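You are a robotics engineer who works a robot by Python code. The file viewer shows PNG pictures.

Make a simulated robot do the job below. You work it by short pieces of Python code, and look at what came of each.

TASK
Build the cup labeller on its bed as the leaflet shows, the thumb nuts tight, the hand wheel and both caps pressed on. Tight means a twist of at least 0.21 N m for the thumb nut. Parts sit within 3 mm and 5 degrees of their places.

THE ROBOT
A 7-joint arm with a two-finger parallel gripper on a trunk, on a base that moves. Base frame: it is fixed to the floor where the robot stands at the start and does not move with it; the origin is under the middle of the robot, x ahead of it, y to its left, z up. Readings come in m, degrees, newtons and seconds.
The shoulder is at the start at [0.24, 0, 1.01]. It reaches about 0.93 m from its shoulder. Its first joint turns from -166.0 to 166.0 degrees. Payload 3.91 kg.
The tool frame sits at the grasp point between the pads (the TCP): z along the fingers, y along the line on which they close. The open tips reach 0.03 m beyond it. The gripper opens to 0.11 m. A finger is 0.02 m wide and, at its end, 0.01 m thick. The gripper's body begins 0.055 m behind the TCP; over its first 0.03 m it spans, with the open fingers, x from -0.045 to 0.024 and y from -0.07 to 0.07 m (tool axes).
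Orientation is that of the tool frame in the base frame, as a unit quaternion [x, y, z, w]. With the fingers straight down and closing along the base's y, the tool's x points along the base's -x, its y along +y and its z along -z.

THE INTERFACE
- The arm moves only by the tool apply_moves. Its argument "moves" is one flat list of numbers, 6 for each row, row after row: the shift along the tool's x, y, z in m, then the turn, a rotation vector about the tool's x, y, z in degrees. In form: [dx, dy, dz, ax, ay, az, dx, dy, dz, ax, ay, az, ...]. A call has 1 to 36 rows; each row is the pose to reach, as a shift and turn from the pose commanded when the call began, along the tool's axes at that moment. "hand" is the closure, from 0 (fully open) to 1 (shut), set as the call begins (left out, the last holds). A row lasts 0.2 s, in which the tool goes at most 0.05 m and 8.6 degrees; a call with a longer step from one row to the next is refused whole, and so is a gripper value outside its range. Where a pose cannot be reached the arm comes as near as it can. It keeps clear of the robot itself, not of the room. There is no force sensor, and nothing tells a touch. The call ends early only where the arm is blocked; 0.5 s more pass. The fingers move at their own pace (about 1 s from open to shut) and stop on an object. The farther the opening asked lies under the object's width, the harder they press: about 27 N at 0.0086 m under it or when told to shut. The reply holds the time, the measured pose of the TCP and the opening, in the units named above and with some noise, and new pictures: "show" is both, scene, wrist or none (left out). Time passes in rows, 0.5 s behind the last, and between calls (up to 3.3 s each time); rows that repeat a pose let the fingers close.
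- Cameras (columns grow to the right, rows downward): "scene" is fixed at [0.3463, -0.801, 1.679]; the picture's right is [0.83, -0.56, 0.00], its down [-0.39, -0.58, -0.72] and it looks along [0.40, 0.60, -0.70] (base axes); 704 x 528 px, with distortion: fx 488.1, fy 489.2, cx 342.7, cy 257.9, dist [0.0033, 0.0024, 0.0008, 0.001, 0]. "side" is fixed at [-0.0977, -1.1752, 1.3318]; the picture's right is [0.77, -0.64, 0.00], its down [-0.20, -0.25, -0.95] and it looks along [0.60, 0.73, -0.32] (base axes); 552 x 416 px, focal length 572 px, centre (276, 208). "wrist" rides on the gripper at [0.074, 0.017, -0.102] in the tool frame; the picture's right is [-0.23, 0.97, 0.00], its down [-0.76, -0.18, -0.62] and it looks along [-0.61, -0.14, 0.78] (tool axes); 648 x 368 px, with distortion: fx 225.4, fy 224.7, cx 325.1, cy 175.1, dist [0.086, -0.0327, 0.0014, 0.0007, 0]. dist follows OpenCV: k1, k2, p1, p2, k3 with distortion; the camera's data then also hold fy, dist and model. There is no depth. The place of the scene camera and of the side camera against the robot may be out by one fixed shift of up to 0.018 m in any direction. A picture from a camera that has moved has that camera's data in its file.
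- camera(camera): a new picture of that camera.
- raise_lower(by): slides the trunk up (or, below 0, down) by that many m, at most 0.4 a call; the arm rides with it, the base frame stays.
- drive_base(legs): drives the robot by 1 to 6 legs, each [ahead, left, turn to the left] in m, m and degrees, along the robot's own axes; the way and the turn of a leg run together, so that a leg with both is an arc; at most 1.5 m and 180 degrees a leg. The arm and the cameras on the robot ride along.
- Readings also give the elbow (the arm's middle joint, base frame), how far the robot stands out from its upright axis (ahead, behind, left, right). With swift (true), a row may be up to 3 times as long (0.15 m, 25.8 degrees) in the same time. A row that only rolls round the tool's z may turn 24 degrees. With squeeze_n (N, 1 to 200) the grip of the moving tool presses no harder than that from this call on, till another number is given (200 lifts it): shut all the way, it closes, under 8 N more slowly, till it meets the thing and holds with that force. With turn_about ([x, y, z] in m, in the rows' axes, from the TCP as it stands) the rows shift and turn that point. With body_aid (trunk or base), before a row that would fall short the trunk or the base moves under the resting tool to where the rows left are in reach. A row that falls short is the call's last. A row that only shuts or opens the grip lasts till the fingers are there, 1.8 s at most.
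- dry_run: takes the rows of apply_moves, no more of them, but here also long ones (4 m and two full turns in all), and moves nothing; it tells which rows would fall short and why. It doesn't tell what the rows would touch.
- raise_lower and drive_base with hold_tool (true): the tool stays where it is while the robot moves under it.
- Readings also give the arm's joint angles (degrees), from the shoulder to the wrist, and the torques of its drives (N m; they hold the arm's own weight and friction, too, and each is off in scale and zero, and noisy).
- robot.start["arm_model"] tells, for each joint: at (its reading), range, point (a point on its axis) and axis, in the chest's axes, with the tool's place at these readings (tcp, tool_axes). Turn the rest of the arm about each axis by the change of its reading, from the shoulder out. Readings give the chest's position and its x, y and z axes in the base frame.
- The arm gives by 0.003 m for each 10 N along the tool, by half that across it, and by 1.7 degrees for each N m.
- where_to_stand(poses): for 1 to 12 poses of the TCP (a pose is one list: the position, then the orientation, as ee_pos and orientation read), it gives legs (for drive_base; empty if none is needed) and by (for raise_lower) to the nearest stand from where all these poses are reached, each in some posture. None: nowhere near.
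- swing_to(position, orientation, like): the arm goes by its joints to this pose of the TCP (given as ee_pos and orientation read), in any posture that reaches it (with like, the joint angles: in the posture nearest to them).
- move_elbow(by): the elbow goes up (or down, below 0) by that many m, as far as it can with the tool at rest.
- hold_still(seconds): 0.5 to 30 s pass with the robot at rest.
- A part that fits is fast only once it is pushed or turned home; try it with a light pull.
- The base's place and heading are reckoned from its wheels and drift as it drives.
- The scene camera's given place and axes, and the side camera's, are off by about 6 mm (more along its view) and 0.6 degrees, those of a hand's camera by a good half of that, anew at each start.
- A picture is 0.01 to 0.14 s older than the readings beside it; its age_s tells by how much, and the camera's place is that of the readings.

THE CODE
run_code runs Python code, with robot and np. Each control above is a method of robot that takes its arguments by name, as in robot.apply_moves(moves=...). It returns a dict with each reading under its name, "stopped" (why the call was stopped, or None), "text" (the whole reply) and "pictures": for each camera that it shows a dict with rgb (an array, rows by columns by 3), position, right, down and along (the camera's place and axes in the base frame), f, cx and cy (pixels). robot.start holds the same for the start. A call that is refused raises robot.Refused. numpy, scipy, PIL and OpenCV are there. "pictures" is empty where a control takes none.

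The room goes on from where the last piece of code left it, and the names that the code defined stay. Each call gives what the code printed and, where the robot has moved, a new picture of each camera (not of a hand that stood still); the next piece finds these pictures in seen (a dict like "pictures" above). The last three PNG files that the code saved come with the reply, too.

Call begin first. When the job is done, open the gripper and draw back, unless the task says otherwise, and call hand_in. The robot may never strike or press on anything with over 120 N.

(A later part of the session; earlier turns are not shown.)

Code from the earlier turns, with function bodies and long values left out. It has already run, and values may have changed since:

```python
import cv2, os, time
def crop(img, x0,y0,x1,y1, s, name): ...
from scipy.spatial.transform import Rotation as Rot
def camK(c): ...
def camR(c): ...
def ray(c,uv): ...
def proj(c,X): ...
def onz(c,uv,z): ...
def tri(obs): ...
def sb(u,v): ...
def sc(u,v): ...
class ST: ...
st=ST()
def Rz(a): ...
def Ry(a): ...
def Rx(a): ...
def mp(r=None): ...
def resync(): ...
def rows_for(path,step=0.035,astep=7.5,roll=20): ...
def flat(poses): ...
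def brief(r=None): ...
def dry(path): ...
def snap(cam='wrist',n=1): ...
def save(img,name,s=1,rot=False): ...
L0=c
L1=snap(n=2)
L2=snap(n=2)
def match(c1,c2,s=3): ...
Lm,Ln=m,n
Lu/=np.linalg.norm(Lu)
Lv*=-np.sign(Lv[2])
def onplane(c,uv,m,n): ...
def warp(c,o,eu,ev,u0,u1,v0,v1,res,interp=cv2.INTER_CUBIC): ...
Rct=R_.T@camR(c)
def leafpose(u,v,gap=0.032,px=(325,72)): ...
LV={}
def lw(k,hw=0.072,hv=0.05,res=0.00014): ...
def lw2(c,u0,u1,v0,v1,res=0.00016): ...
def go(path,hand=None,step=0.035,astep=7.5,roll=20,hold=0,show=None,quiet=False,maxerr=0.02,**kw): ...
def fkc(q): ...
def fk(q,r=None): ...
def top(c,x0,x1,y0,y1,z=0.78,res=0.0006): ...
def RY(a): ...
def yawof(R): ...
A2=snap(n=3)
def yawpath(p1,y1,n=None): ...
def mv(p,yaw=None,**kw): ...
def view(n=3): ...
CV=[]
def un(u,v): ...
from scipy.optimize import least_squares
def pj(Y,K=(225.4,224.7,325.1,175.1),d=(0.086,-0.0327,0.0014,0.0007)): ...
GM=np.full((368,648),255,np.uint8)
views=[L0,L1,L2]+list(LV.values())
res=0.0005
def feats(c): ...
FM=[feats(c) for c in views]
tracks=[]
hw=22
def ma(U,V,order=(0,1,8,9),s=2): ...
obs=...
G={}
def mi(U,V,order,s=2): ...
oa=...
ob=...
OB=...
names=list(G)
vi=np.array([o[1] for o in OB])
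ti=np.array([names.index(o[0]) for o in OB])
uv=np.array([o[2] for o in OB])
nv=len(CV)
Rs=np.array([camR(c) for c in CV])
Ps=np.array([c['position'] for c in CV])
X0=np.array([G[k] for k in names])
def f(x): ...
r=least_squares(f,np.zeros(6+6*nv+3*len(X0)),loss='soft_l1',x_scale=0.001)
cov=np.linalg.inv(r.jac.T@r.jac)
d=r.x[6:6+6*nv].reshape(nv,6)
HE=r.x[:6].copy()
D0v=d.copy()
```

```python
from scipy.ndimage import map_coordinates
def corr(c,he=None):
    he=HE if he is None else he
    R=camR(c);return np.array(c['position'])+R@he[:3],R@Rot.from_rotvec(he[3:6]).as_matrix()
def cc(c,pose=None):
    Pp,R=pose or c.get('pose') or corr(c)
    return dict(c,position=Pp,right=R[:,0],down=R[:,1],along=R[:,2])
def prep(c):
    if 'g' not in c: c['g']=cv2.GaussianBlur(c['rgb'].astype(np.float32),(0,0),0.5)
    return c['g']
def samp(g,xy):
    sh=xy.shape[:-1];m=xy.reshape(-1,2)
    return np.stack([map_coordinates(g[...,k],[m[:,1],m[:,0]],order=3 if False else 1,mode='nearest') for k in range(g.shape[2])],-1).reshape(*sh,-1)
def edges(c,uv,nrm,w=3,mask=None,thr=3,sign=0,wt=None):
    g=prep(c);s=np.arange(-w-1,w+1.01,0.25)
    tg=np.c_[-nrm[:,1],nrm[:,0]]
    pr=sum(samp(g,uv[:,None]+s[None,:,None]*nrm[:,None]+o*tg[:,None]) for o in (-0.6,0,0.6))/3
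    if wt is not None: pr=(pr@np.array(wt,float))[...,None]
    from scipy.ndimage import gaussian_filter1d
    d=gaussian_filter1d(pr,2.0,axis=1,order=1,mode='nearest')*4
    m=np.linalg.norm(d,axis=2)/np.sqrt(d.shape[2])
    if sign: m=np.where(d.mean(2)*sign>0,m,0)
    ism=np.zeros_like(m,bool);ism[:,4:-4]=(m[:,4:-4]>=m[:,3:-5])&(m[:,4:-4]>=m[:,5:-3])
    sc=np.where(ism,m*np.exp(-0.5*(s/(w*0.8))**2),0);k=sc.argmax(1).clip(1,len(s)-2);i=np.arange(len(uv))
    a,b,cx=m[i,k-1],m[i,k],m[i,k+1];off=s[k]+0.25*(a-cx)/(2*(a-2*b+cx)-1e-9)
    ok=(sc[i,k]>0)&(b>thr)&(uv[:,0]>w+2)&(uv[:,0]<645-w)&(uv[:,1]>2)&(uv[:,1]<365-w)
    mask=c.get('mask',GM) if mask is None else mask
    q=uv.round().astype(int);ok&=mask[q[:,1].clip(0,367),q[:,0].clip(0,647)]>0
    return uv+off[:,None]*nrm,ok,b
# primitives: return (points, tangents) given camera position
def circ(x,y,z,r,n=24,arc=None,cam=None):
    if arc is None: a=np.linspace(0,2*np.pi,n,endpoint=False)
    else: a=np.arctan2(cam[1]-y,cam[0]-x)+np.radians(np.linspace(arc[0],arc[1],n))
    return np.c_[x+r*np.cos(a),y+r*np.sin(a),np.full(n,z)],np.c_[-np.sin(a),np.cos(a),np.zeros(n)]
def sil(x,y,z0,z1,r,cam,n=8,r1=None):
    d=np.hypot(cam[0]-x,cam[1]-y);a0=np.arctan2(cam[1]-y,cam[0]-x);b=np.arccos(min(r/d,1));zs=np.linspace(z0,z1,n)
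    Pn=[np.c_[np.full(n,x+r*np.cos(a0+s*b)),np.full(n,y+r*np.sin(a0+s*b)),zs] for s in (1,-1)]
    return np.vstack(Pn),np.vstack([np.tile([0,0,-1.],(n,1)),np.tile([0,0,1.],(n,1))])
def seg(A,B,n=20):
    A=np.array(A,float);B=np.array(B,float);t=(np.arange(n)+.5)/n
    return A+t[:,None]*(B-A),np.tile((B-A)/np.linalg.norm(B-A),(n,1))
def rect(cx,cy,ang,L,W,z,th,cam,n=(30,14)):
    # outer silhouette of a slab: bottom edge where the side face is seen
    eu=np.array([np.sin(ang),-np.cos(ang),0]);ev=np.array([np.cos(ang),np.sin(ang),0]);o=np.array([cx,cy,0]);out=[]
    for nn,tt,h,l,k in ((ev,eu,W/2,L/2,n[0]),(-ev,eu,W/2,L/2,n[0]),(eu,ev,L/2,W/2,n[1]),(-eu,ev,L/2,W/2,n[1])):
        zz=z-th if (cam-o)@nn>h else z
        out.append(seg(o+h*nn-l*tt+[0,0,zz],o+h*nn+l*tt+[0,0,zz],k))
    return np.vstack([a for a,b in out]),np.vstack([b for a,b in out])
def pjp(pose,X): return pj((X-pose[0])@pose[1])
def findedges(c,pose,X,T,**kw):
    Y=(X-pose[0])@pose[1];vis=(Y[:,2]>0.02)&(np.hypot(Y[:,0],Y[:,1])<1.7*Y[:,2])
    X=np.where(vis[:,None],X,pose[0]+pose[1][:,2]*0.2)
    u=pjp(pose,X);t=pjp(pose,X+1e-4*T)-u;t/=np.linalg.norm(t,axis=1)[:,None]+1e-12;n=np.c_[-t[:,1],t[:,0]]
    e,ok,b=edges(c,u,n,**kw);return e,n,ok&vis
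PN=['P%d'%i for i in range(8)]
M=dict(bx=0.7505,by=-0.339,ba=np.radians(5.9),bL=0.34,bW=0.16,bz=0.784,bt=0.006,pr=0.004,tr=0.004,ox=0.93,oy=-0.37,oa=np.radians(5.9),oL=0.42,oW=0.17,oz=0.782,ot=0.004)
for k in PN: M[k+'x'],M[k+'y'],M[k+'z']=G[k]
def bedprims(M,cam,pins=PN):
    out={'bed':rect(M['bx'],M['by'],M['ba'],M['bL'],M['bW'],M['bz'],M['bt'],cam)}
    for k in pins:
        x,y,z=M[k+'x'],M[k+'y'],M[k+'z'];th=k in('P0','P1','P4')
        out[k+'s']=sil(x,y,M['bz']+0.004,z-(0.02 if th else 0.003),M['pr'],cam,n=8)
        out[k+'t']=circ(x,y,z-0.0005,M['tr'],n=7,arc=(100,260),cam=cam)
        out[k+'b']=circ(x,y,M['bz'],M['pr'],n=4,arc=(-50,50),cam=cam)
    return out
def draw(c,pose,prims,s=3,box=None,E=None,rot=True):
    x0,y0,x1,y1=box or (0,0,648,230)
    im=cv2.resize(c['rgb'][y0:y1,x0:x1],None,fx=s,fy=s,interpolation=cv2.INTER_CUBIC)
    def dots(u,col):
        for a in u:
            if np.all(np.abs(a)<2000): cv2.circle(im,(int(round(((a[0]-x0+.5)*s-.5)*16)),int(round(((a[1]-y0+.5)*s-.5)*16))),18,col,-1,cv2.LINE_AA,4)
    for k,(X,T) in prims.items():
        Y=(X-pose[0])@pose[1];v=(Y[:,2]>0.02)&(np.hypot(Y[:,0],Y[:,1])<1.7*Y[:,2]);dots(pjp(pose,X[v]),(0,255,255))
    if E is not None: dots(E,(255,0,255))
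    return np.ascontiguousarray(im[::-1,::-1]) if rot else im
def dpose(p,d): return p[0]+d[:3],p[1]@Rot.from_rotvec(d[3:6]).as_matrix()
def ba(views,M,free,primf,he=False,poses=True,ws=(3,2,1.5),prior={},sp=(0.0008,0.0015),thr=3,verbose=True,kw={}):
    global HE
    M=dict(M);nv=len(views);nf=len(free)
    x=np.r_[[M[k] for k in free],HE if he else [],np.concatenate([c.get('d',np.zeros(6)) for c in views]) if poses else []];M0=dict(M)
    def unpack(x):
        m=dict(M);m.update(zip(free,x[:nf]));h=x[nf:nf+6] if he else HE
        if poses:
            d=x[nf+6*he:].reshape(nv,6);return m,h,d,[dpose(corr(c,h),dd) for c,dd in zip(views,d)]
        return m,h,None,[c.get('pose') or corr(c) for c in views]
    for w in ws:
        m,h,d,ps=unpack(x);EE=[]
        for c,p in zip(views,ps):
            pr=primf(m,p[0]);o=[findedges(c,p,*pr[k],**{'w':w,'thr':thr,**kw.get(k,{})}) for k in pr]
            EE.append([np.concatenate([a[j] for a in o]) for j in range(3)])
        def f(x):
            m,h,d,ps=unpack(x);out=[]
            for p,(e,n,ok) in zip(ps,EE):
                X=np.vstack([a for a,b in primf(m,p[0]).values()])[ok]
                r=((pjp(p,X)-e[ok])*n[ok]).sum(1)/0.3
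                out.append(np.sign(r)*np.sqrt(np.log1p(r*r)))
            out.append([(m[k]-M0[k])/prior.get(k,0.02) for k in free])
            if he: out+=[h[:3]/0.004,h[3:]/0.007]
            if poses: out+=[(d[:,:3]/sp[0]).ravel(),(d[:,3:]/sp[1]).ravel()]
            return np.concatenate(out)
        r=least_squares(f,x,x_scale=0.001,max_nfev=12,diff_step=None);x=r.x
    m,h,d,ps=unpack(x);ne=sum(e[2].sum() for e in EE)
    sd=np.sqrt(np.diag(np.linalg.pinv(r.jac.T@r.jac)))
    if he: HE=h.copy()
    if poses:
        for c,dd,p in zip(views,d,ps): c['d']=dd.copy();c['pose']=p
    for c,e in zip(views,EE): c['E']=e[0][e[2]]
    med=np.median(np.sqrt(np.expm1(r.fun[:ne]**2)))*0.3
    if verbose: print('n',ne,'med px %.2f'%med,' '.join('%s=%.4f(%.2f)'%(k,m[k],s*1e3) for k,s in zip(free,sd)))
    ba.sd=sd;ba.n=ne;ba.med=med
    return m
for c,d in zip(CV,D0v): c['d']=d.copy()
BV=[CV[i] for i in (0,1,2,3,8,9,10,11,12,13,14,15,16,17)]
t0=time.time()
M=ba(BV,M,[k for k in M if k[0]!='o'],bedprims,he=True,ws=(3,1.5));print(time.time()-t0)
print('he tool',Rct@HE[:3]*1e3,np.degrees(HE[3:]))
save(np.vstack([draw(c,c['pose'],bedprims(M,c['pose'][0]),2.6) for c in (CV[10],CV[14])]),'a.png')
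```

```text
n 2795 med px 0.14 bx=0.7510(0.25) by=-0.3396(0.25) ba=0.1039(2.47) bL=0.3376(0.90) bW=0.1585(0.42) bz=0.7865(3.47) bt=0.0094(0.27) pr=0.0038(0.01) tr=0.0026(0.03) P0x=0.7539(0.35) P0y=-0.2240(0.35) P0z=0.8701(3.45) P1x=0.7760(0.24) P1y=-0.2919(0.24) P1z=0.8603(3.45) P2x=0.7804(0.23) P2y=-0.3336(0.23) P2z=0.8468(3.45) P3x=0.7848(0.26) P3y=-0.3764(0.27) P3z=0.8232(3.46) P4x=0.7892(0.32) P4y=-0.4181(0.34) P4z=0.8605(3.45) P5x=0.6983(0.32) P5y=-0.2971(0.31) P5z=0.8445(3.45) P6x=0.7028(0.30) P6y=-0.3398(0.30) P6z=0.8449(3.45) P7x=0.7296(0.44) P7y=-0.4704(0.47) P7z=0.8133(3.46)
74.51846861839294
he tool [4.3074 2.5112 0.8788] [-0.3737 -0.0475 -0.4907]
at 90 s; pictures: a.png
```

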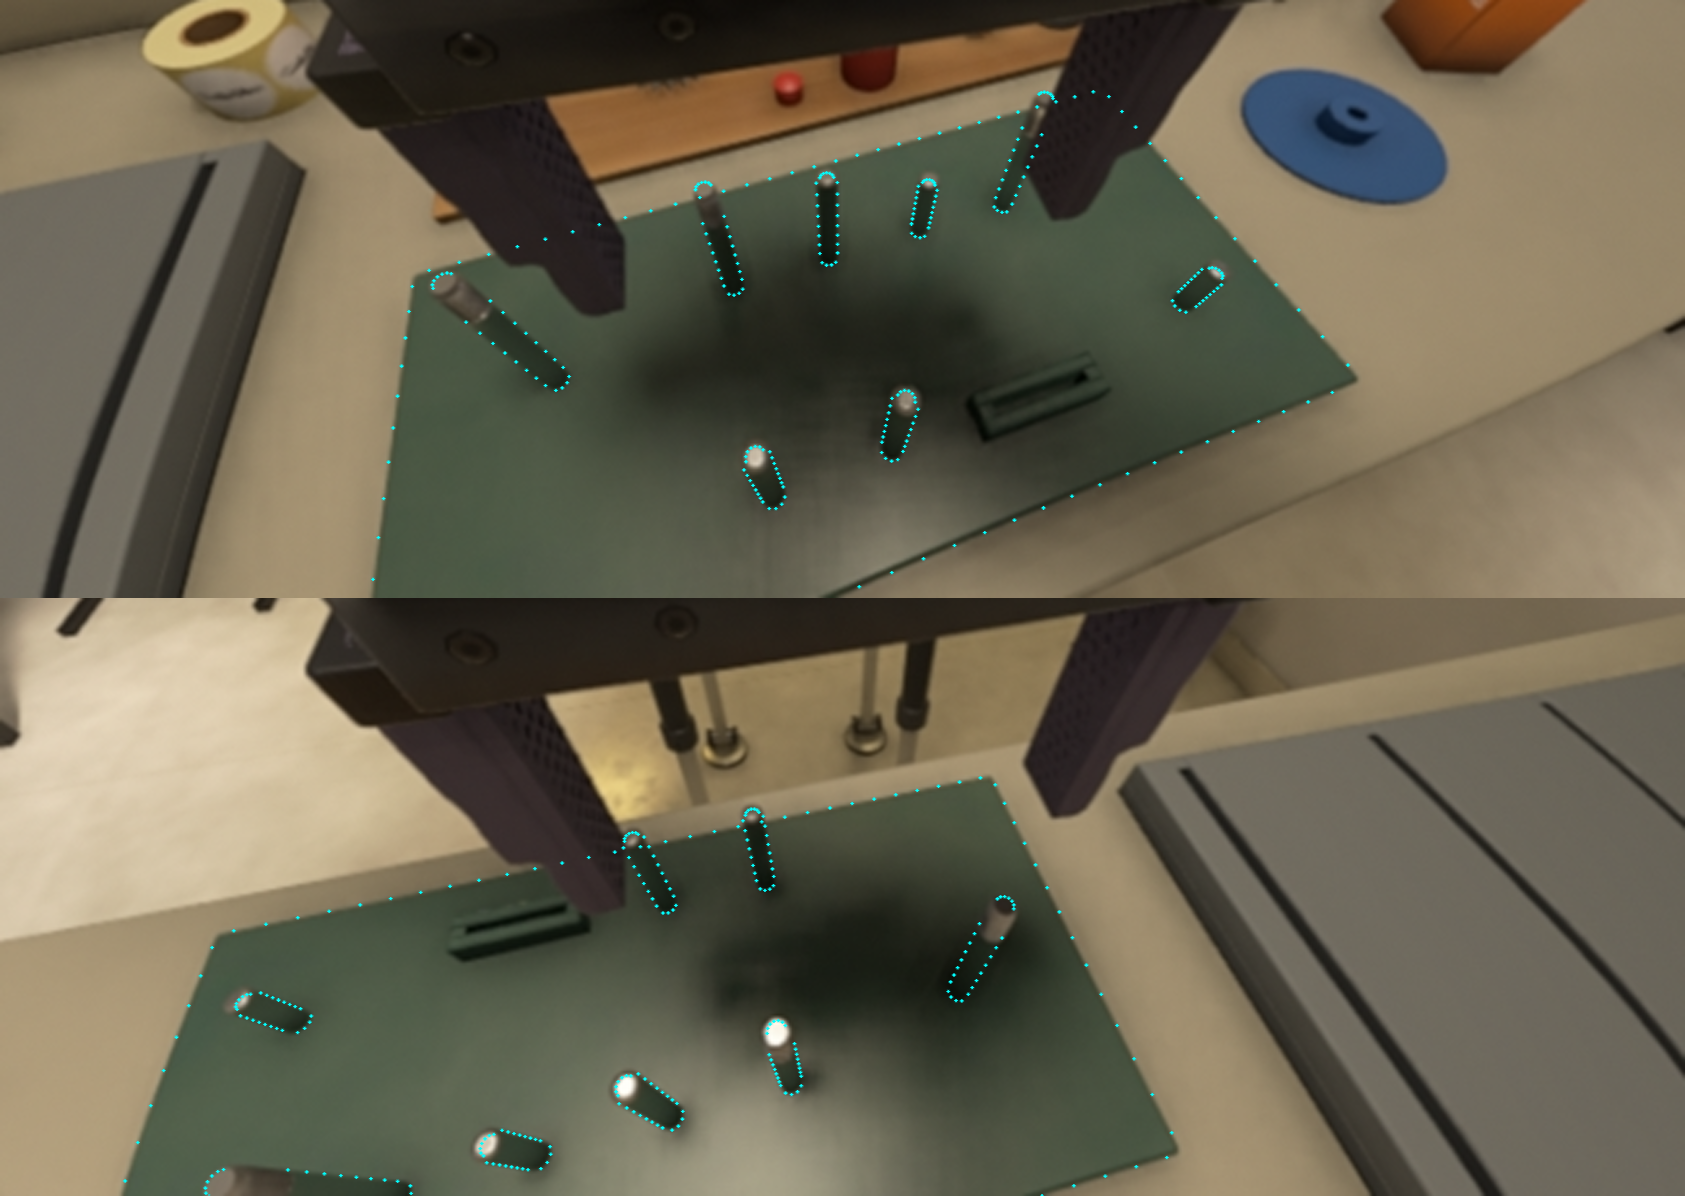

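```python
Rs_=[mp(c['r'])[1].T@camR(c) for c in CV];ps_=[mp(c['r'])[1].T@(c['position']-mp(c['r'])[0]) for c in CV]
Rct=Rot.from_matrix(np.array(Rs_)).mean().as_matrix();pct=np.mean(ps_,0);print(pct,np.std(ps_,0),Rct)
def toolcam(): return pct+Rct@HE[:3],Rct@Rot.from_rotvec(HE[3:]).as_matrix()
TC=toolcam();print(TC[0])
c=CV[4]
pr={}
for s in (1,-1):
    y=s*0.0549
    pr[s]=(np.vstack([seg([0.01,y,-0.03],[0.01,y,0.03],12)[0],seg([-0.01,y,-0.03],[-0.01,y,0.03],12)[0],seg([-0.01,y,0.03],[0.01,y,0.03],6)[0],seg([0.01,y,0.03],[0.01,y+s*0.01,0.03],4)[0]]),None)
c=A2
save(np.hstack([draw(c,TC,pr,8,box=(175,100,275,230),rot=False),draw(c,TC,pr,8,box=(395,100,495,230),rot=False)]),'a.png')
```

```text
[ 0.0741  0.0172 -0.1025] [0.0008 0.0011 0.0008] [[-0.2268 -0.7619 -0.6067]
 [ 0.9739 -0.1772 -0.1415]
 [ 0.0004 -0.623   0.7822]]
[ 0.0784  0.0197 -0.1016]
at 90 s; pictures: a.png
```

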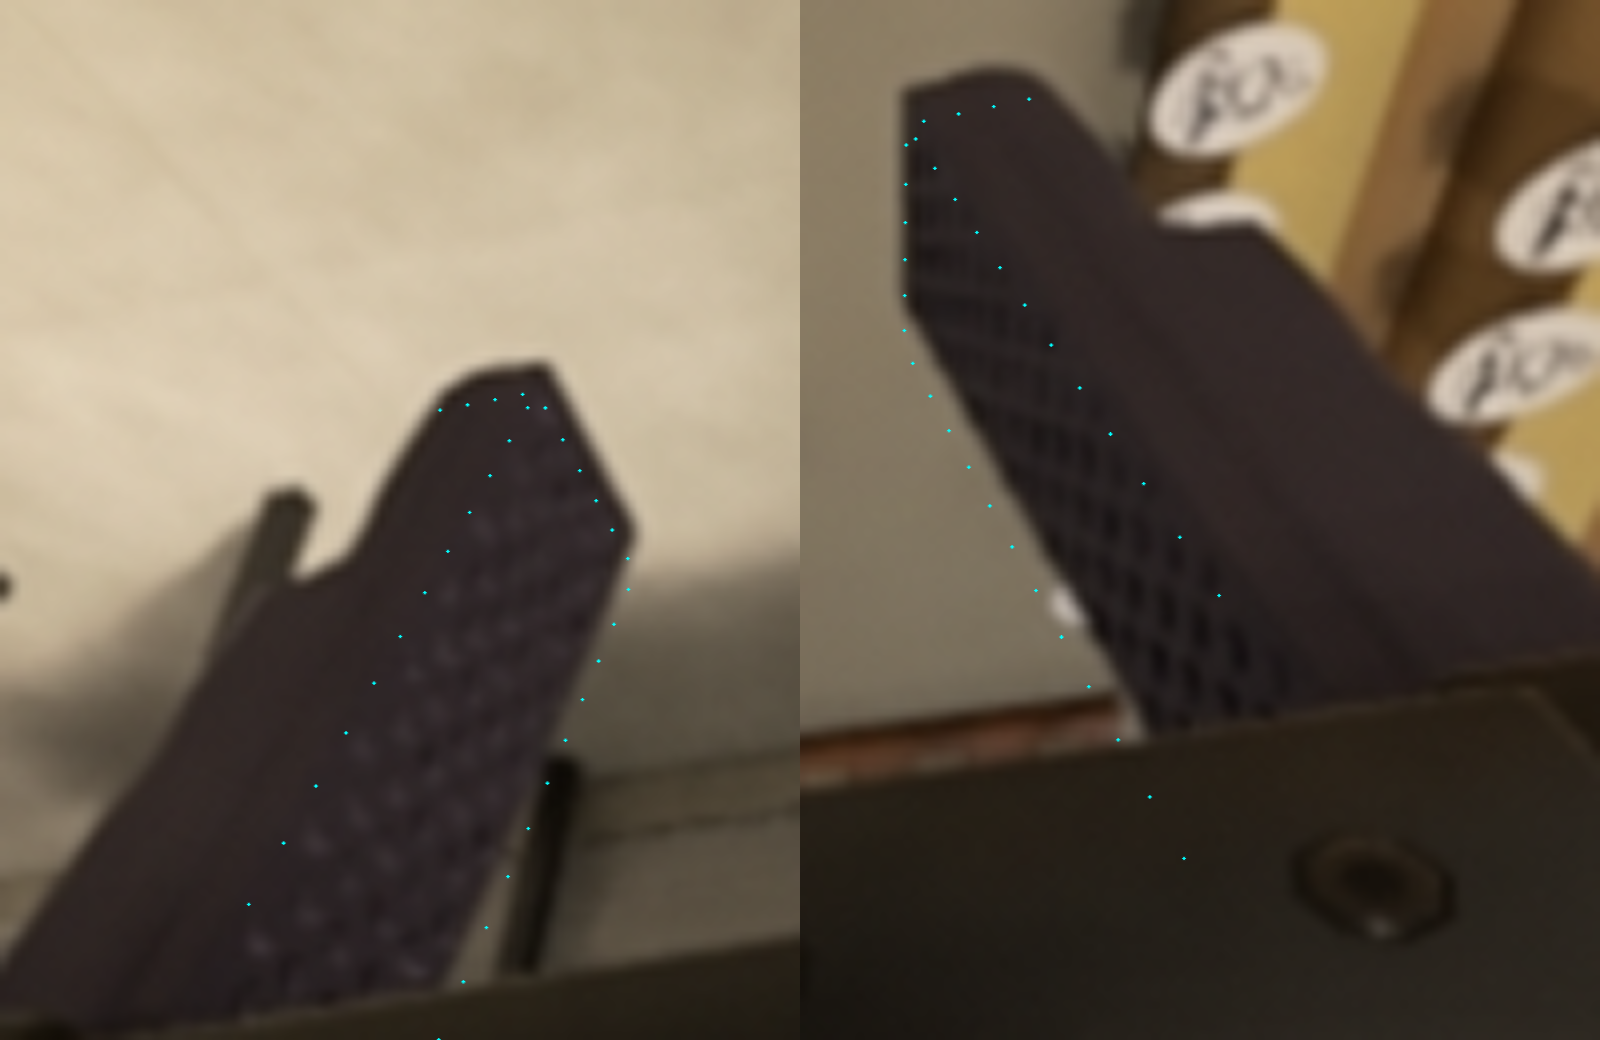

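```python
U=np.array([(243.0,144.5),(254.1,166.0),(407.3,110.8),(407.2,137.3)])
def f(x):
    X=np.array([[x[0]+x[3],x[1]-0.0549,x[2]],[x[0]-x[3],x[1]-0.0549,x[2]],[x[0]+x[3],x[1]+0.0549,x[2]],[x[0]-x[3],x[1]+0.0549,x[2]]])
    return (pjp(TC,X)-U).ravel()
r=least_squares(f,[0,0,0.03,0.01]);print(r.x*1e3,r.fun)
```

```text
[ 1.838   0.5413 33.0736  9.3972] [-0.2123 -0.063   0.1906 -0.1314  0.0938  0.1441 -0.0639  0.0238]
at 90 s; pictures: none, as the robot has not moved
```

```python
TIP=0.0331
def boardprims(M,cam): return {'board':rect(M['ox'],M['oy'],M['oa'],M['oL'],M['oW'],M['oz'],M['ot'],cam)}
def m1(i,U,V): return mi(U,V,(i,),2.8)
po={'og':[m1(6,479,318),m1(5,100,420),m1(7,791,230)],'nA':[m1(6,430,499),m1(7,806,369)],'wg':[m1(6,738,386),m1(5,358,509),m1(7,1034,288)],
'nB':[m1(6,914,233),mi(421,470,(2,3,4),2.2),mi(629,906,(2,3,4),2.2)],'nC':[m1(6,1255,297),m1(5,966,389),m1(7,1499,214)],'c1':[m1(6,955,487),m1(7,1257,369),mi(842,899,(2,3,4),2.2)],
'c2':[m1(6,889,141),m1(7,1109,84),mi(358,378,(2,3,4),2.2)],'u1':[m1(6,774,113),m1(7,1038,49),m1(5,440,190)],'u2':[m1(5,930,75),mi(554,124,(2,3,4),2.2),mi(491,625,(2,3,4),2.2)],
's1':[m1(5,231,235),m1(7,905,80)],'s2':[m1(6,1050,45),m1(5,788,106)],'rr':[m1(6,1128,360),m1(5,704,509),m1(7,1466,245)],'sp':[m1(6,1434,235),m1(5,1133,327),m1(7,1677,151)],
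'h1':[m1(6,1032,223),m1(5,746,305),m1(7,1276,151)],'h2':[m1(5,861,276),m1(7,1355,132),mi(597,291,(2,3,4),2.2)],'h3':[m1(6,1216,179),m1(5,966,249),m1(7,1432,114)],'h4':[m1(6,1297,160),m1(5,1061,227),m1(7,1502,98)],
'roll':[m1(7,402,301),mi(1208,1144,(14,15,16,17)),mi(49,95,(0,1,8,9))],'d1':[mi(1066,215,(2,3,4),2.2),mi(965,164,(0,1,8,9)),mi(1158,572,(0,1,8,9))],
'oFL':[m1(7,693,162),m1(6,406,232),m1(5,75,312)],'oNR':[m1(5,1344,417),m1(6,1603,323),m1(7,1792,236)],'oNL':[mi(207,259,(0,1,8,9)),mi(873,1186,(14,15,16,17)),mi(741,567,(14,15,16,17))]}
for k,o in po.items():
    G[k],e=tri([(cc(CV[i]),u) for i,u in o]);print(k,G[k],np.abs(e).max())
```

```text
og [ 0.9729 -0.1843  0.7914] 0.9
nA [ 0.9139 -0.1839  0.7963] 0.5
wg [ 0.9276 -0.2707  0.7908] 0.6
nB [ 0.9706 -0.3412  0.7958] 0.7
nC [ 0.9181 -0.4551  0.7946] 0.6
c1 [ 0.8824 -0.3327  0.7927] 0.3
c2 [ 1.022  -0.3429  0.7914] 0.8
u1 [ 1.0106 -0.2962  0.8324] 0.6
u2 [ 1.0314 -0.4705  0.8301] 0.6
s1 [ 1.0057 -0.239   0.8319] 0.1
s2 [ 1.0269 -0.4125  0.8298] 0.4
rr [ 0.8917 -0.3803  0.8422] 1.1
sp [ 0.9171 -0.5066  0.8208] 0.8
h1 [ 0.9613 -0.3864  0.8007] 0.7
h2 [ 0.9657 -0.4281  0.7965] 0.7
h3 [ 0.9701 -0.4708  0.7928] 0.5
h4 [ 0.9742 -0.5125  0.7887] 0.6
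roll [ 0.9569 -0.0655  0.8179] 0.5
d1 [ 0.8011 -0.6097  0.7885] 0.6
oFL [ 1.0248 -0.1448  0.7818] 1.2
oNR [ 0.8877 -0.58    0.7804] 1.1
oNL [ 0.8433 -0.165   0.7833] 0.4
at 90 s; pictures: none, as the robot has not moved
```

```python
M.update(ox=0.9565,oy=-0.3625,oa=np.radians(6.1),oL=0.418,oW=0.182,oz=0.782,ot=0.004)
def allprims(M,cam): return {**bedprims(M,cam),**boardprims(M,cam)}
for k in PN: M[k+'z']=M['bz']+dict(P0=.083,P1=.073,P2=.061,P3=.040,P4=.073,P5=.060,P6=.060,P7=.030)[k]
OV=[CV[i] for i in (2,3,4,5,6,7,16,17)]
M=ba(OV,M,['ox','oy','oa','oL','oW','oz','ot'],allprims,ws=(4,2,1.5))
ez=np.array([0,0,1.])
def topv(c,x,y,z,h=0.035,res=0.0002): return warp(cc(c),np.array([x,y,z]),np.array([0,-1.,0]),np.array([-1.,0,0]),-h,h-1e-9,-h,h-1e-9,res)
save(np.vstack([np.hstack([topv(CV[i],*G['og']) for i in (5,6,7,11)]),np.hstack([topv(CV[i],*G['wg']) for i in (5,6,7,2)]),np.hstack([topv(CV[i],*G['nC']) for i in (4,5,6,3)])]),'a.png')
save(np.vstack([draw(c,c['pose'],allprims(M,c['pose'][0]),2.6) for c in (CV[5],CV[7])]),'b.png')
```

```text
n 1086 med px 0.15 ox=0.9557(0.10) oy=-0.3611(0.18) oa=0.1048(0.48) oL=0.4163(0.46) oW=0.1816(0.23) oz=0.7838(0.24) ot=0.0023(0.37)
at 90 s; pictures: a.png, b.png
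```

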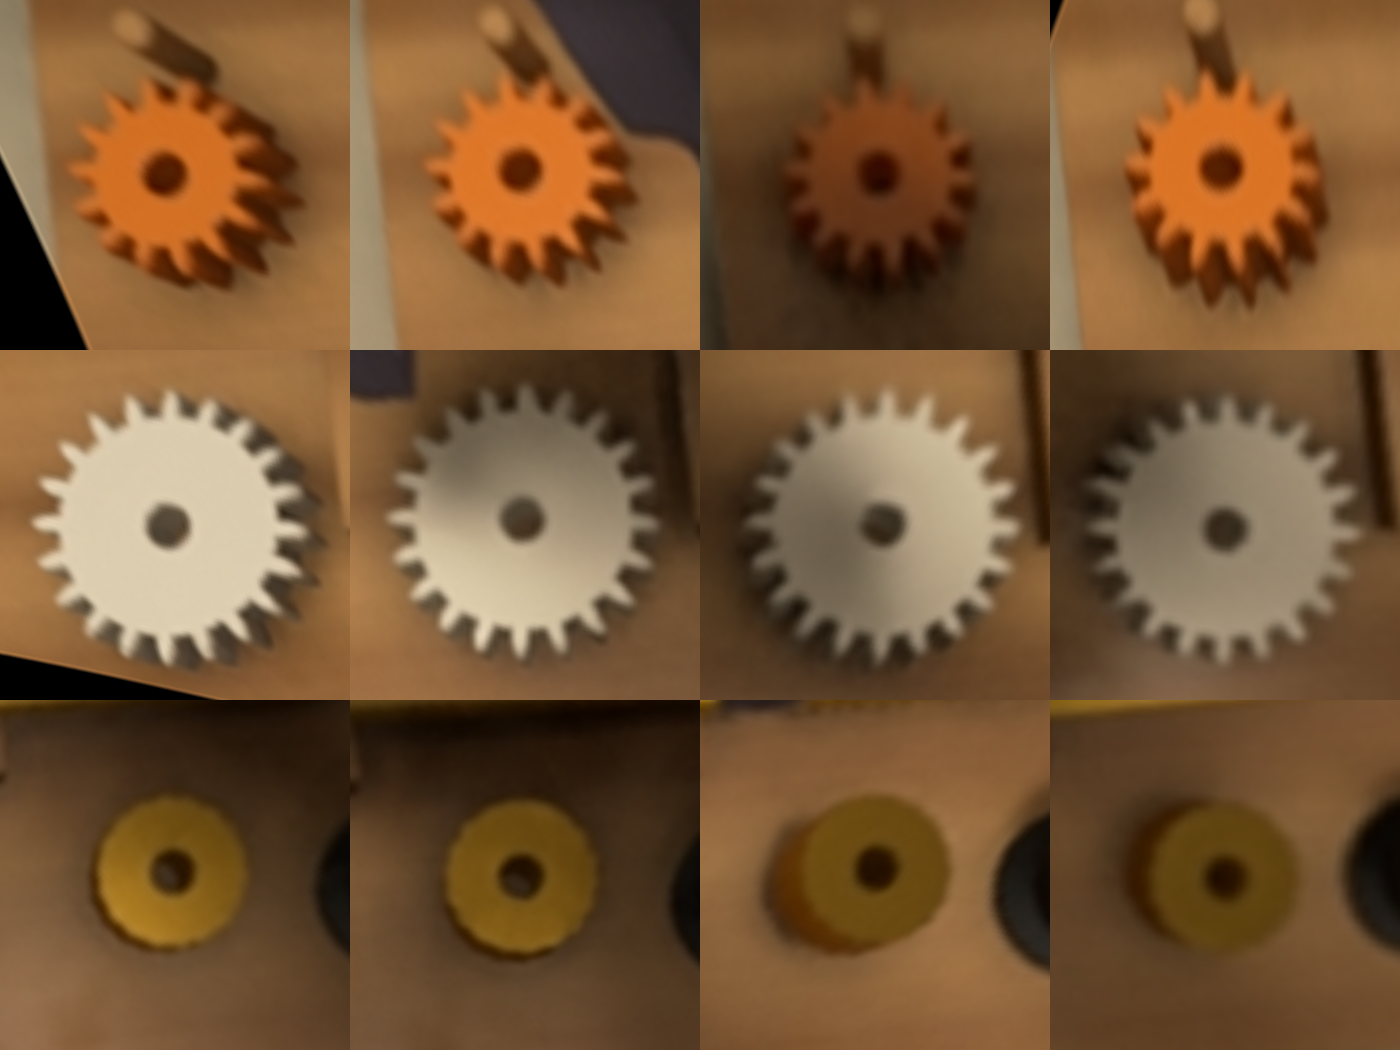

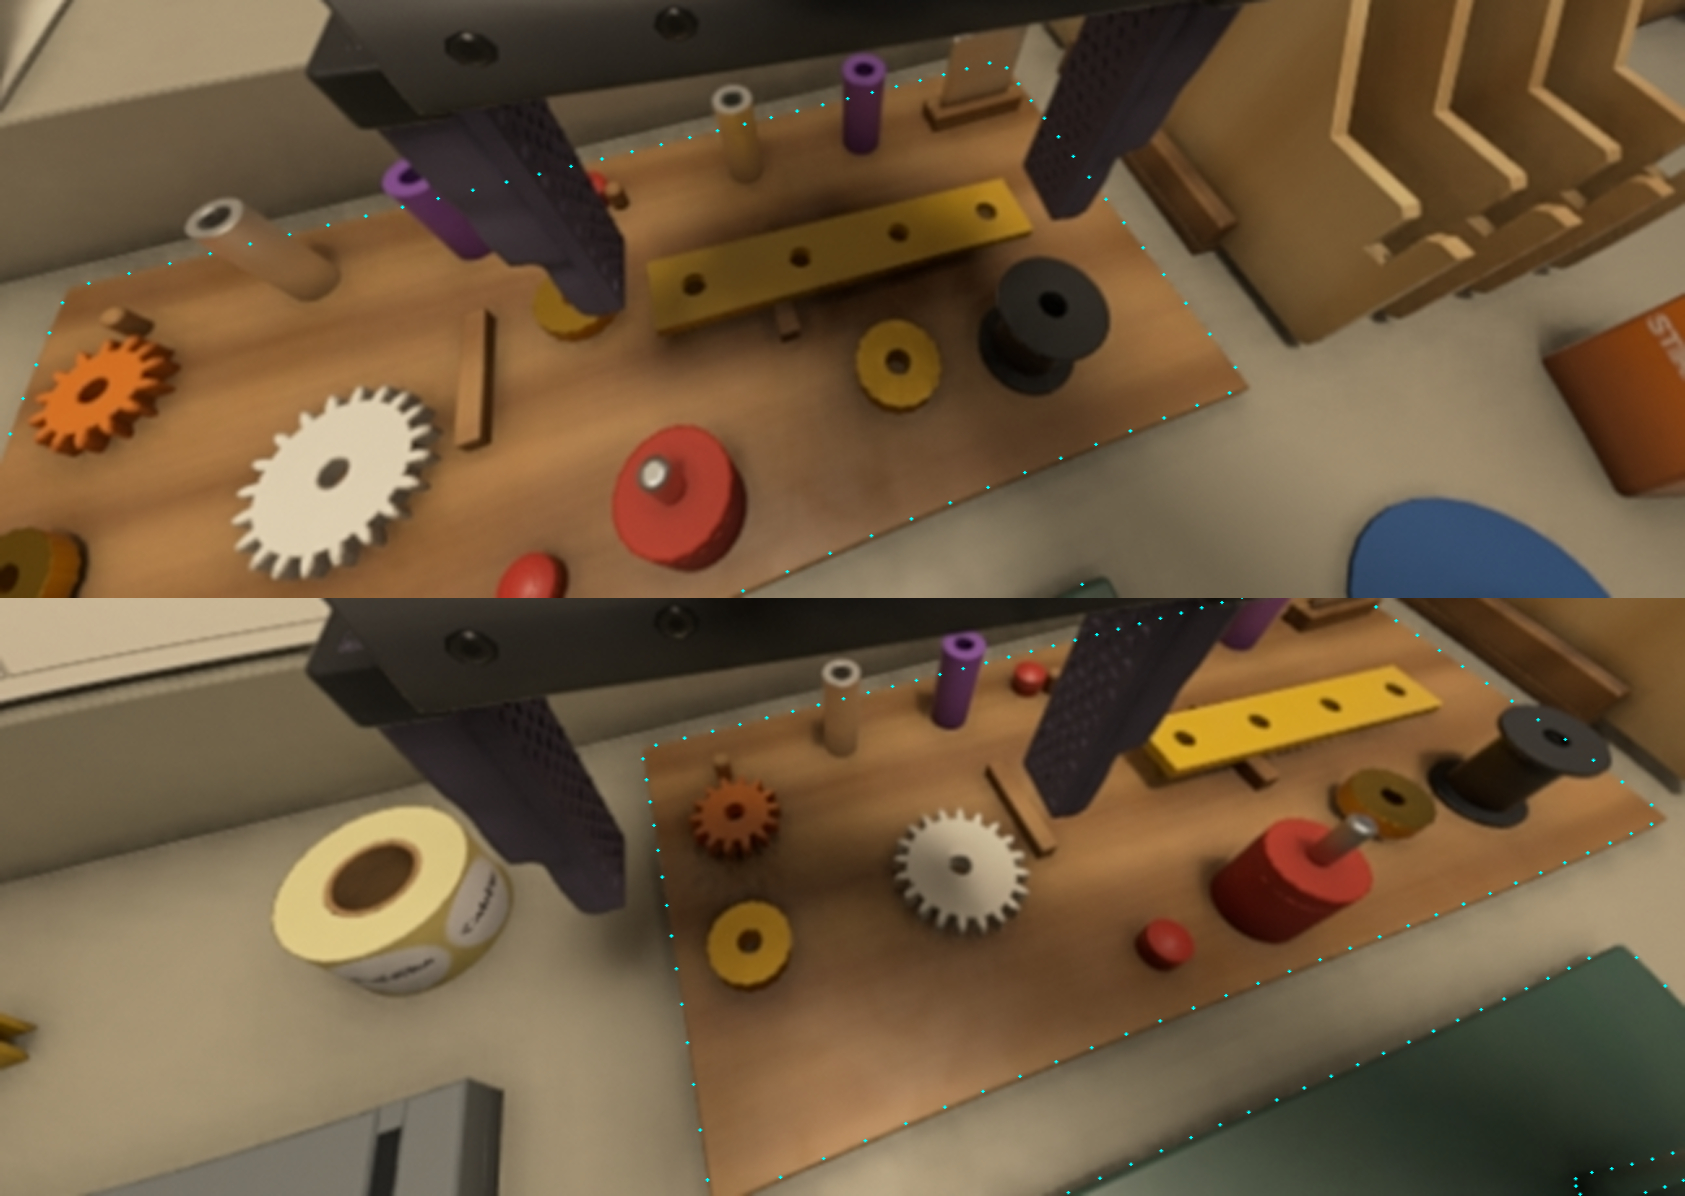

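```python
def tool_from_cam(pose):
    R=pose[1]@TC[1].T;return pose[0]-R@TC[0],R
def cam_from_tool(p,R): return p+R@TC[0],R@TC[1]
WT=[np.eye(3),np.zeros(3)]   # map <- odometry frame
_corr0=corr
def corr(c,he=None):
    Pp,R=_corr0(c,he);W=c.get('WT',[np.eye(3),np.zeros(3)]);return W[0]@Pp+W[1],W[0]@R
def mp(r=None):
    r=r or st.r
    return WT[0]@np.array(r['ee_pos'])+WT[1], WT[0]@Rot.from_quat(r['orientation']).as_matrix()
SKIP=set()
def staticprims(M,cam): return {k:v for k,v in allprims(M,cam).items() if k not in SKIP and k[:2] not in SKIP and not (k[0]=='P' and k[2]=='t')}
st.mask=None
def loc(sync=True,n=3,wait=False,verbose=True,ws=(3,1.5,1.5),prims=None):
    if wait: st.r=robot.hold_still(seconds=0.5)
    c=snap(n=n);c['r']={k:v for k,v in st.r.items() if k!='pictures'};c['WT']=[WT[0].copy(),WT[1].copy()]
    if st.mask is not None: c['mask']=st.mask
    ba([c],M,[],prims or staticprims,ws=ws,verbose=False)
    p,R=tool_from_cam(c['pose']);c['tool']=(p,R)
    if verbose: print('loc',p,'vs cmd mm',np.round((p-st.p)*1e3,2),'deg',np.round(np.degrees(Rot.from_matrix(R@st.R.T).as_rotvec()),2),'n',ba.n,'med %.2f'%ba.med,'sd',np.round(ba.sd[:3]*1e3,2),'d',np.round(c['d'][:3]*1e3,1))
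    if sync: st.p,st.R=p.copy(),R.copy()
    return c
mv([0.72,-0.28,0.93],-130);mv([0.70,-0.22,0.91],0)
c=loc(wait=True)
for d in [(0,0,0),(0,0,0),(0.001,0,0),(0.001,0.001,0),(0,0.001,0),(0,0,0),(0,0,-0.02),(0,0,-0.04),(0.0005,0,-0.04),(0,0,-0.04),(0,0,-0.06)]:
    mv(np.array([0.70,-0.21,0.91])+d,0,quiet=True,hold=1);c=loc(sync=(d==(0,0,0) and 0));print('      ',st.r['joint torques'])
```

```text
t 94.0 p [ 0.7218 -0.2767  0.9299] err mm [ 1.8  3.3 -0.1] deg [ 0.3 -0.4  0.4] w 0.1098 q [71.2, 99.0, -86.7, 137.8, -81.6, 85.1, 15.5] 
t 98.1 p [ 0.7009 -0.2158  0.909 ] err mm [ 0.9  4.2 -1. ] deg [0.2 0.  0.1] w 0.1098 q [61.1, 93.3, -88.0, 140.9, -86.3, 88.5, -101.0] 
loc [ 0.7021 -0.2165  0.9096] vs cmd mm [ 2.11  3.49 -0.39] deg [ 0.22 -0.01  0.01] n 186 med 0.13 sd [0.22 0.15 0.28] d [-0.1  0.5  0.2]
loc [ 0.6995 -0.2107  0.9094] vs cmd mm [-0.55 -0.72 -0.55] deg [ 0.16 -0.04  0.04] n 187 med 0.14 sd [0.22 0.15 0.28] d [-1.3  0.5  1.1]
       [0.53, 11.59, 5.83, -0.28, -0.11, -0.06, -0.07]
loc [ 0.6996 -0.2111  0.9093] vs cmd mm [-0.41 -1.12 -0.66] deg [ 0.18 -0.04 -0.02] n 185 med 0.13 sd [0.22 0.15 0.28] d [-1.2  0.5  0.9]
       [0.2, 10.78, 5.9, -0.26, -0.12, -0.05, -0.08]
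loc [ 0.7006 -0.211   0.9096] vs cmd mm [-0.44 -1.03 -0.39] deg [ 0.19  0.04 -0.04] n 185 med 0.13 sd [0.23 0.16 0.28] d [-1.1 -0.8 -0.1]
       [-0.23, 11.31, 5.83, -0.35, -0.1, -0.04, -0.11]
loc [ 0.7003 -0.2105  0.9096] vs cmd mm [-0.71 -1.48 -0.44] deg [ 0.22 -0.03 -0.02] n 184 med 0.14 sd [0.23 0.16 0.28] d [ 1.1 -0.5  0.6]
       [-0.25, 11.66, 6.12, -0.01, -0.16, -0.1, -0.06]
loc [ 0.6996 -0.2099  0.9096] vs cmd mm [-0.36 -0.95 -0.38] deg [ 0.21  0.03 -0.03] n 188 med 0.12 sd [0.22 0.15 0.28] d [-0.2 -0.3 -0.7]
       [-0.27, 11.57, 6.04, 0.01, -0.16, -0.1, -0.05]
loc [ 0.6987 -0.2103  0.9095] vs cmd mm [-1.31 -0.26 -0.52] deg [ 0.19 -0.08 -0.  ] n 183 med 0.15 sd [0.23 0.16 0.28] d [ 1.9 -0.2  0.6]
       [0.47, 11.15, 6.06, -0.03, -0.12, -0.09, -0.11]
loc [ 0.6976 -0.2111  0.89  ] vs cmd mm [-2.44 -1.08 -0.  ] deg [ 0.23  0.02 -0.02] n 164 med 0.16 sd [0.22 0.15 0.29] d [ 0.7 -0.3  0.2]
       [-0.01, 11.65, 6.18, 0.56, -0.15, -0.12, -0.03]
loc [ 0.6979 -0.2089  0.8691] vs cmd mm [-2.13  1.05 -0.9 ] deg [ 0.04  0.09 -0.09] n 140 med 0.18 sd [0.19 0.14 0.27] d [ 0.4 -0.8  1. ]
       [-0.09, 10.89, 5.71, 0.4, -0.22, -0.14, -0.11]
loc [ 0.6989 -0.2098  0.8689] vs cmd mm [-1.64  0.23 -1.1 ] deg [ 0.11  0.06 -0.04] n 142 med 0.19 sd [0.19 0.14 0.27] d [ 1.6 -0.7 -1.1]
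       [0.25, 11.31, 5.84, 0.72, -0.12, -0.07, -0.07]
loc [ 0.6984 -0.2103  0.8686] vs cmd mm [-1.57 -0.29 -1.38] deg [ 0.06  0.04 -0.04] n 140 med 0.20 sd [0.19 0.14 0.26] d [1.1 0.6 0. ]
       [0.32, 11.66, 5.73, 0.8, -0.18, -0.13, -0.12]
loc [ 0.6981 -0.2117  0.8487] vs cmd mm [-1.92 -1.67 -1.27] deg [ 0.12  0.07 -0.05] n 124 med 0.19 sd [0.18 0.14 0.24] d [ 1.2 -0.   0.3]
       [0.63, 11.3, 6.1, 1.21, -0.12, -0.06, -0.09]
at 105 s; pictures: scene, wrist, side
```

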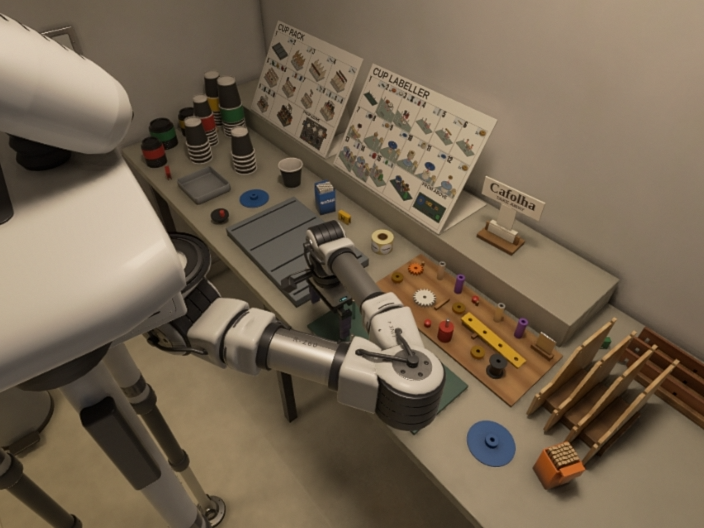

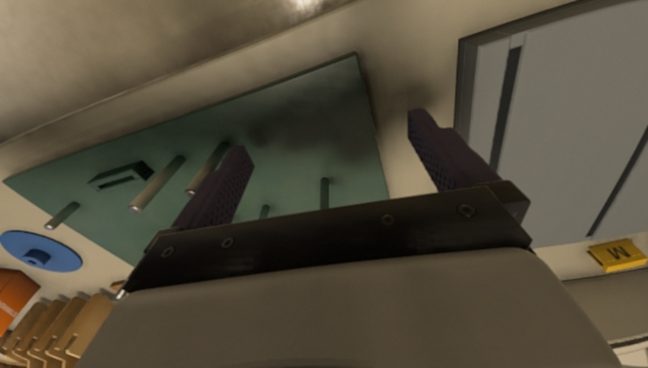

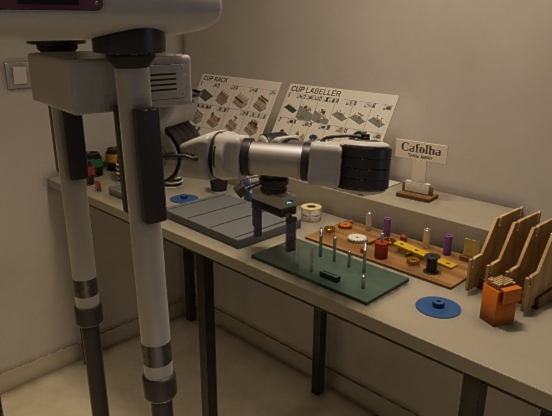

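```python
import itertools
BODY=np.array([(60,368),(118,288),(145,228),(168,222),(240,216),(436,188),(500,177),(520,176),(535,200),(537,250),(630,368)])
def hullmask(m,X,pad=3):
    u=pjp(TC,np.array(X));h=cv2.convexHull(u.round().astype(np.int32));cv2.fillConvexPoly(m,h,0);cv2.polylines(m,[h],True,0,2*pad)
def box(x0,x1,y0,y1,z0,z1): return list(itertools.product((x0,x1),(y0,y1),(z0,z1)))
def cyl(x,y,z0,z1,r): return np.vstack([circ(x,y,z0,r,16)[0],circ(x,y,z1,r,16)[0]])
def gmask(w,extra=()):
    m=np.full((368,648),255,np.uint8);cv2.fillPoly(m,[BODY],0)
    for s in (1,-1):
        y=0.0005+s*w/2
        hullmask(m,box(-0.008,0.0115,y,y+s*0.0105,-0.04,TIP));hullmask(m,box(-0.008,0.0125,y,y+s*0.018,-0.04,0.014));hullmask(m,box(-0.008,0.0135,y,y+s*0.023,-0.04,-0.01))
    for X in extra: hullmask(m,X)
    return m
def jac(r):
    p,R,pts,axs=fk(r['joint angles'],r)
    return np.vstack([np.cross(axs,p-pts).T,axs.T])
def tq(n=3):
    rs=[st.r]+[robot.hold_still(seconds=0.5) for i in range(n-1)];st.r=rs[-1]
    return np.mean([r['joint torques'] for r in rs],0)
SIG=np.array([0.4,0.4,0.25,0.25,0.05,0.05,0.04])
def force(t,t0,r=None):
    J=jac(r or st.r);A=np.vstack([J.T/SIG[:,None],np.c_[np.zeros((3,3)),np.eye(3)/0.5]])
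    return -np.linalg.lstsq(A,np.r_[(np.array(t)-t0)/SIG,0,0,0],rcond=None)[0]   # force on the tool
mv([0.70,-0.21,0.85],hand=1,hold=6);st.mask=gmask(st.r['width'])
c=loc()
mv([0.70,-0.21,0.826],step=0.008);c=loc();t0=np.array(st.r['joint torques'])
for z in np.arange(0.824,0.8149,-0.001):
    mv([0.70,-0.21,z],quiet=True);c=loc(sync=False,verbose=False);F=force(st.r['joint torques'],t0)
    print('%.4f'%z,'vis',c['tool'][0],'read',st.r['ee_pos'],'F',F.round(2),st.r['joint torques'])
    if F[2]>14: break
mv([0.70,-0.21,0.85],step=0.01)
im=c['rgb'].copy();im[st.mask==0]=im[st.mask==0]//2+60;save(im,'a.png',2)
```

```text
t 107.2 p [ 0.6969 -0.212   0.8489] err mm [-3.1 -2.  -1.1] deg [ 0.2 -0.   0.1] w 0.0 q [59.8, 90.0, -98.8, 141.0, -96.8, 84.3, -99.1] 
loc [ 0.6981 -0.2122  0.8487] vs cmd mm [-1.88 -2.18 -1.29] deg [ 0.13  0.02 -0.05] n 117 med 0.14 sd [0.16 0.13 0.23] d [ 1.3 -0.5 -0. ]
t 108.2 p [ 0.7008 -0.2077  0.8262] err mm [0.8 2.3 0.2] deg [0.2 0.  0.1] w 0.0 q [58.7, 89.5, -101.0, 140.1, -98.8, 83.2, -98.8] 
loc [ 0.7013 -0.2084  0.8264] vs cmd mm [1.31 1.59 0.36] deg [ 0.21 -0.03  0.  ] n 101 med 0.14 sd [0.14 0.11 0.23] d [ 2.4 -0.9 -1.2]
0.8240 vis [ 0.7    -0.21    0.8237] read [0.6995, -0.2101, 0.8241] F [ 0.19 -0.24 -0.02  0.1  -0.    0.  ] [0.4, 11.23, 5.94, 1.5, -0.15, -0.07, -0.08]
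0.8230 vis [ 0.6999 -0.2102  0.8236] read [0.6995, -0.2101, 0.8242] F [-0.29 -1.15 -0.12  0.31 -0.11 -0.01] [0.05, 11.13, 6.01, 1.41, -0.14, -0.04, -0.09]
0.8220 vis [ 0.7008 -0.2106  0.8224] read [0.6997, -0.2095, 0.8221] F [-0.58 -1.22 -0.4   0.37 -0.23  0.06] [0.1, 11.06, 6.06, 1.24, -0.08, 0.01, -0.02]
0.8210 vis [ 0.7011 -0.2099  0.8221] read [0.6995, -0.2105, 0.8235] F [-0.41 -0.51 -0.7   0.1  -0.24 -0.02] [0.21, 11.64, 6.04, 1.36, -0.02, -0.11, -0.1]
0.8200 vis [ 0.701  -0.2099  0.8216] read [0.6995, -0.2105, 0.8235] F [-0.17 -1.02  4.48  0.16  0.05  0.02] [0.22, 10.5, 4.87, 1.2, -0.25, -0.19, -0.06]
0.8190 vis [ 0.7009 -0.2099  0.8217] read [0.6994, -0.2105, 0.8235] F [ 4.37  0.57  5.01  0.04  0.09 -0.08] [0.24, 10.91, 3.44, 2.74, 0.59, 0.13, -0.16]
0.8180 vis [ 0.7009 -0.21    0.8217] read [0.6994, -0.2105, 0.8235] F [ 0.79  1.36  9.2   0.01 -0.22 -0.07] [0.83, 10.18, 2.82, 1.08, 0.16, 0.21, -0.15]
0.8170 vis [ 0.7009 -0.2101  0.8217] read [0.6994, -0.2105, 0.8234] F [-1.17 -2.85 12.4   0.52 -0.24  0.05] [-0.45, 9.57, 2.64, 0.53, -0.15, -0.2, -0.03]
0.8160 vis [ 0.701  -0.21    0.8215] read [0.6995, -0.2105, 0.8234] F [-0.09 -1.53 10.83  0.3  -0.05  0.01] [-0.16, 10.4, 2.85, 0.93, -0.14, -0.15, -0.07]
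0.8150 vis [ 0.701  -0.21    0.8216] read [0.6994, -0.2106, 0.8234] F [ 0.96  0.29 17.88  0.1   0.06 -0.06] [0.48, 9.27, 0.61, 0.8, -0.06, 0.03, -0.14]
t 113.6 p [ 0.7002 -0.2104  0.851 ] err mm [ 0.2 -0.4  1. ] deg [-0.3 -0.1  0. ] w 0.0 q [59.1, 91.7, -97.2, 140.9, -94.8, 84.4, -98.7]
at 114 s; pictures: scene, wrist, side, a.png
```

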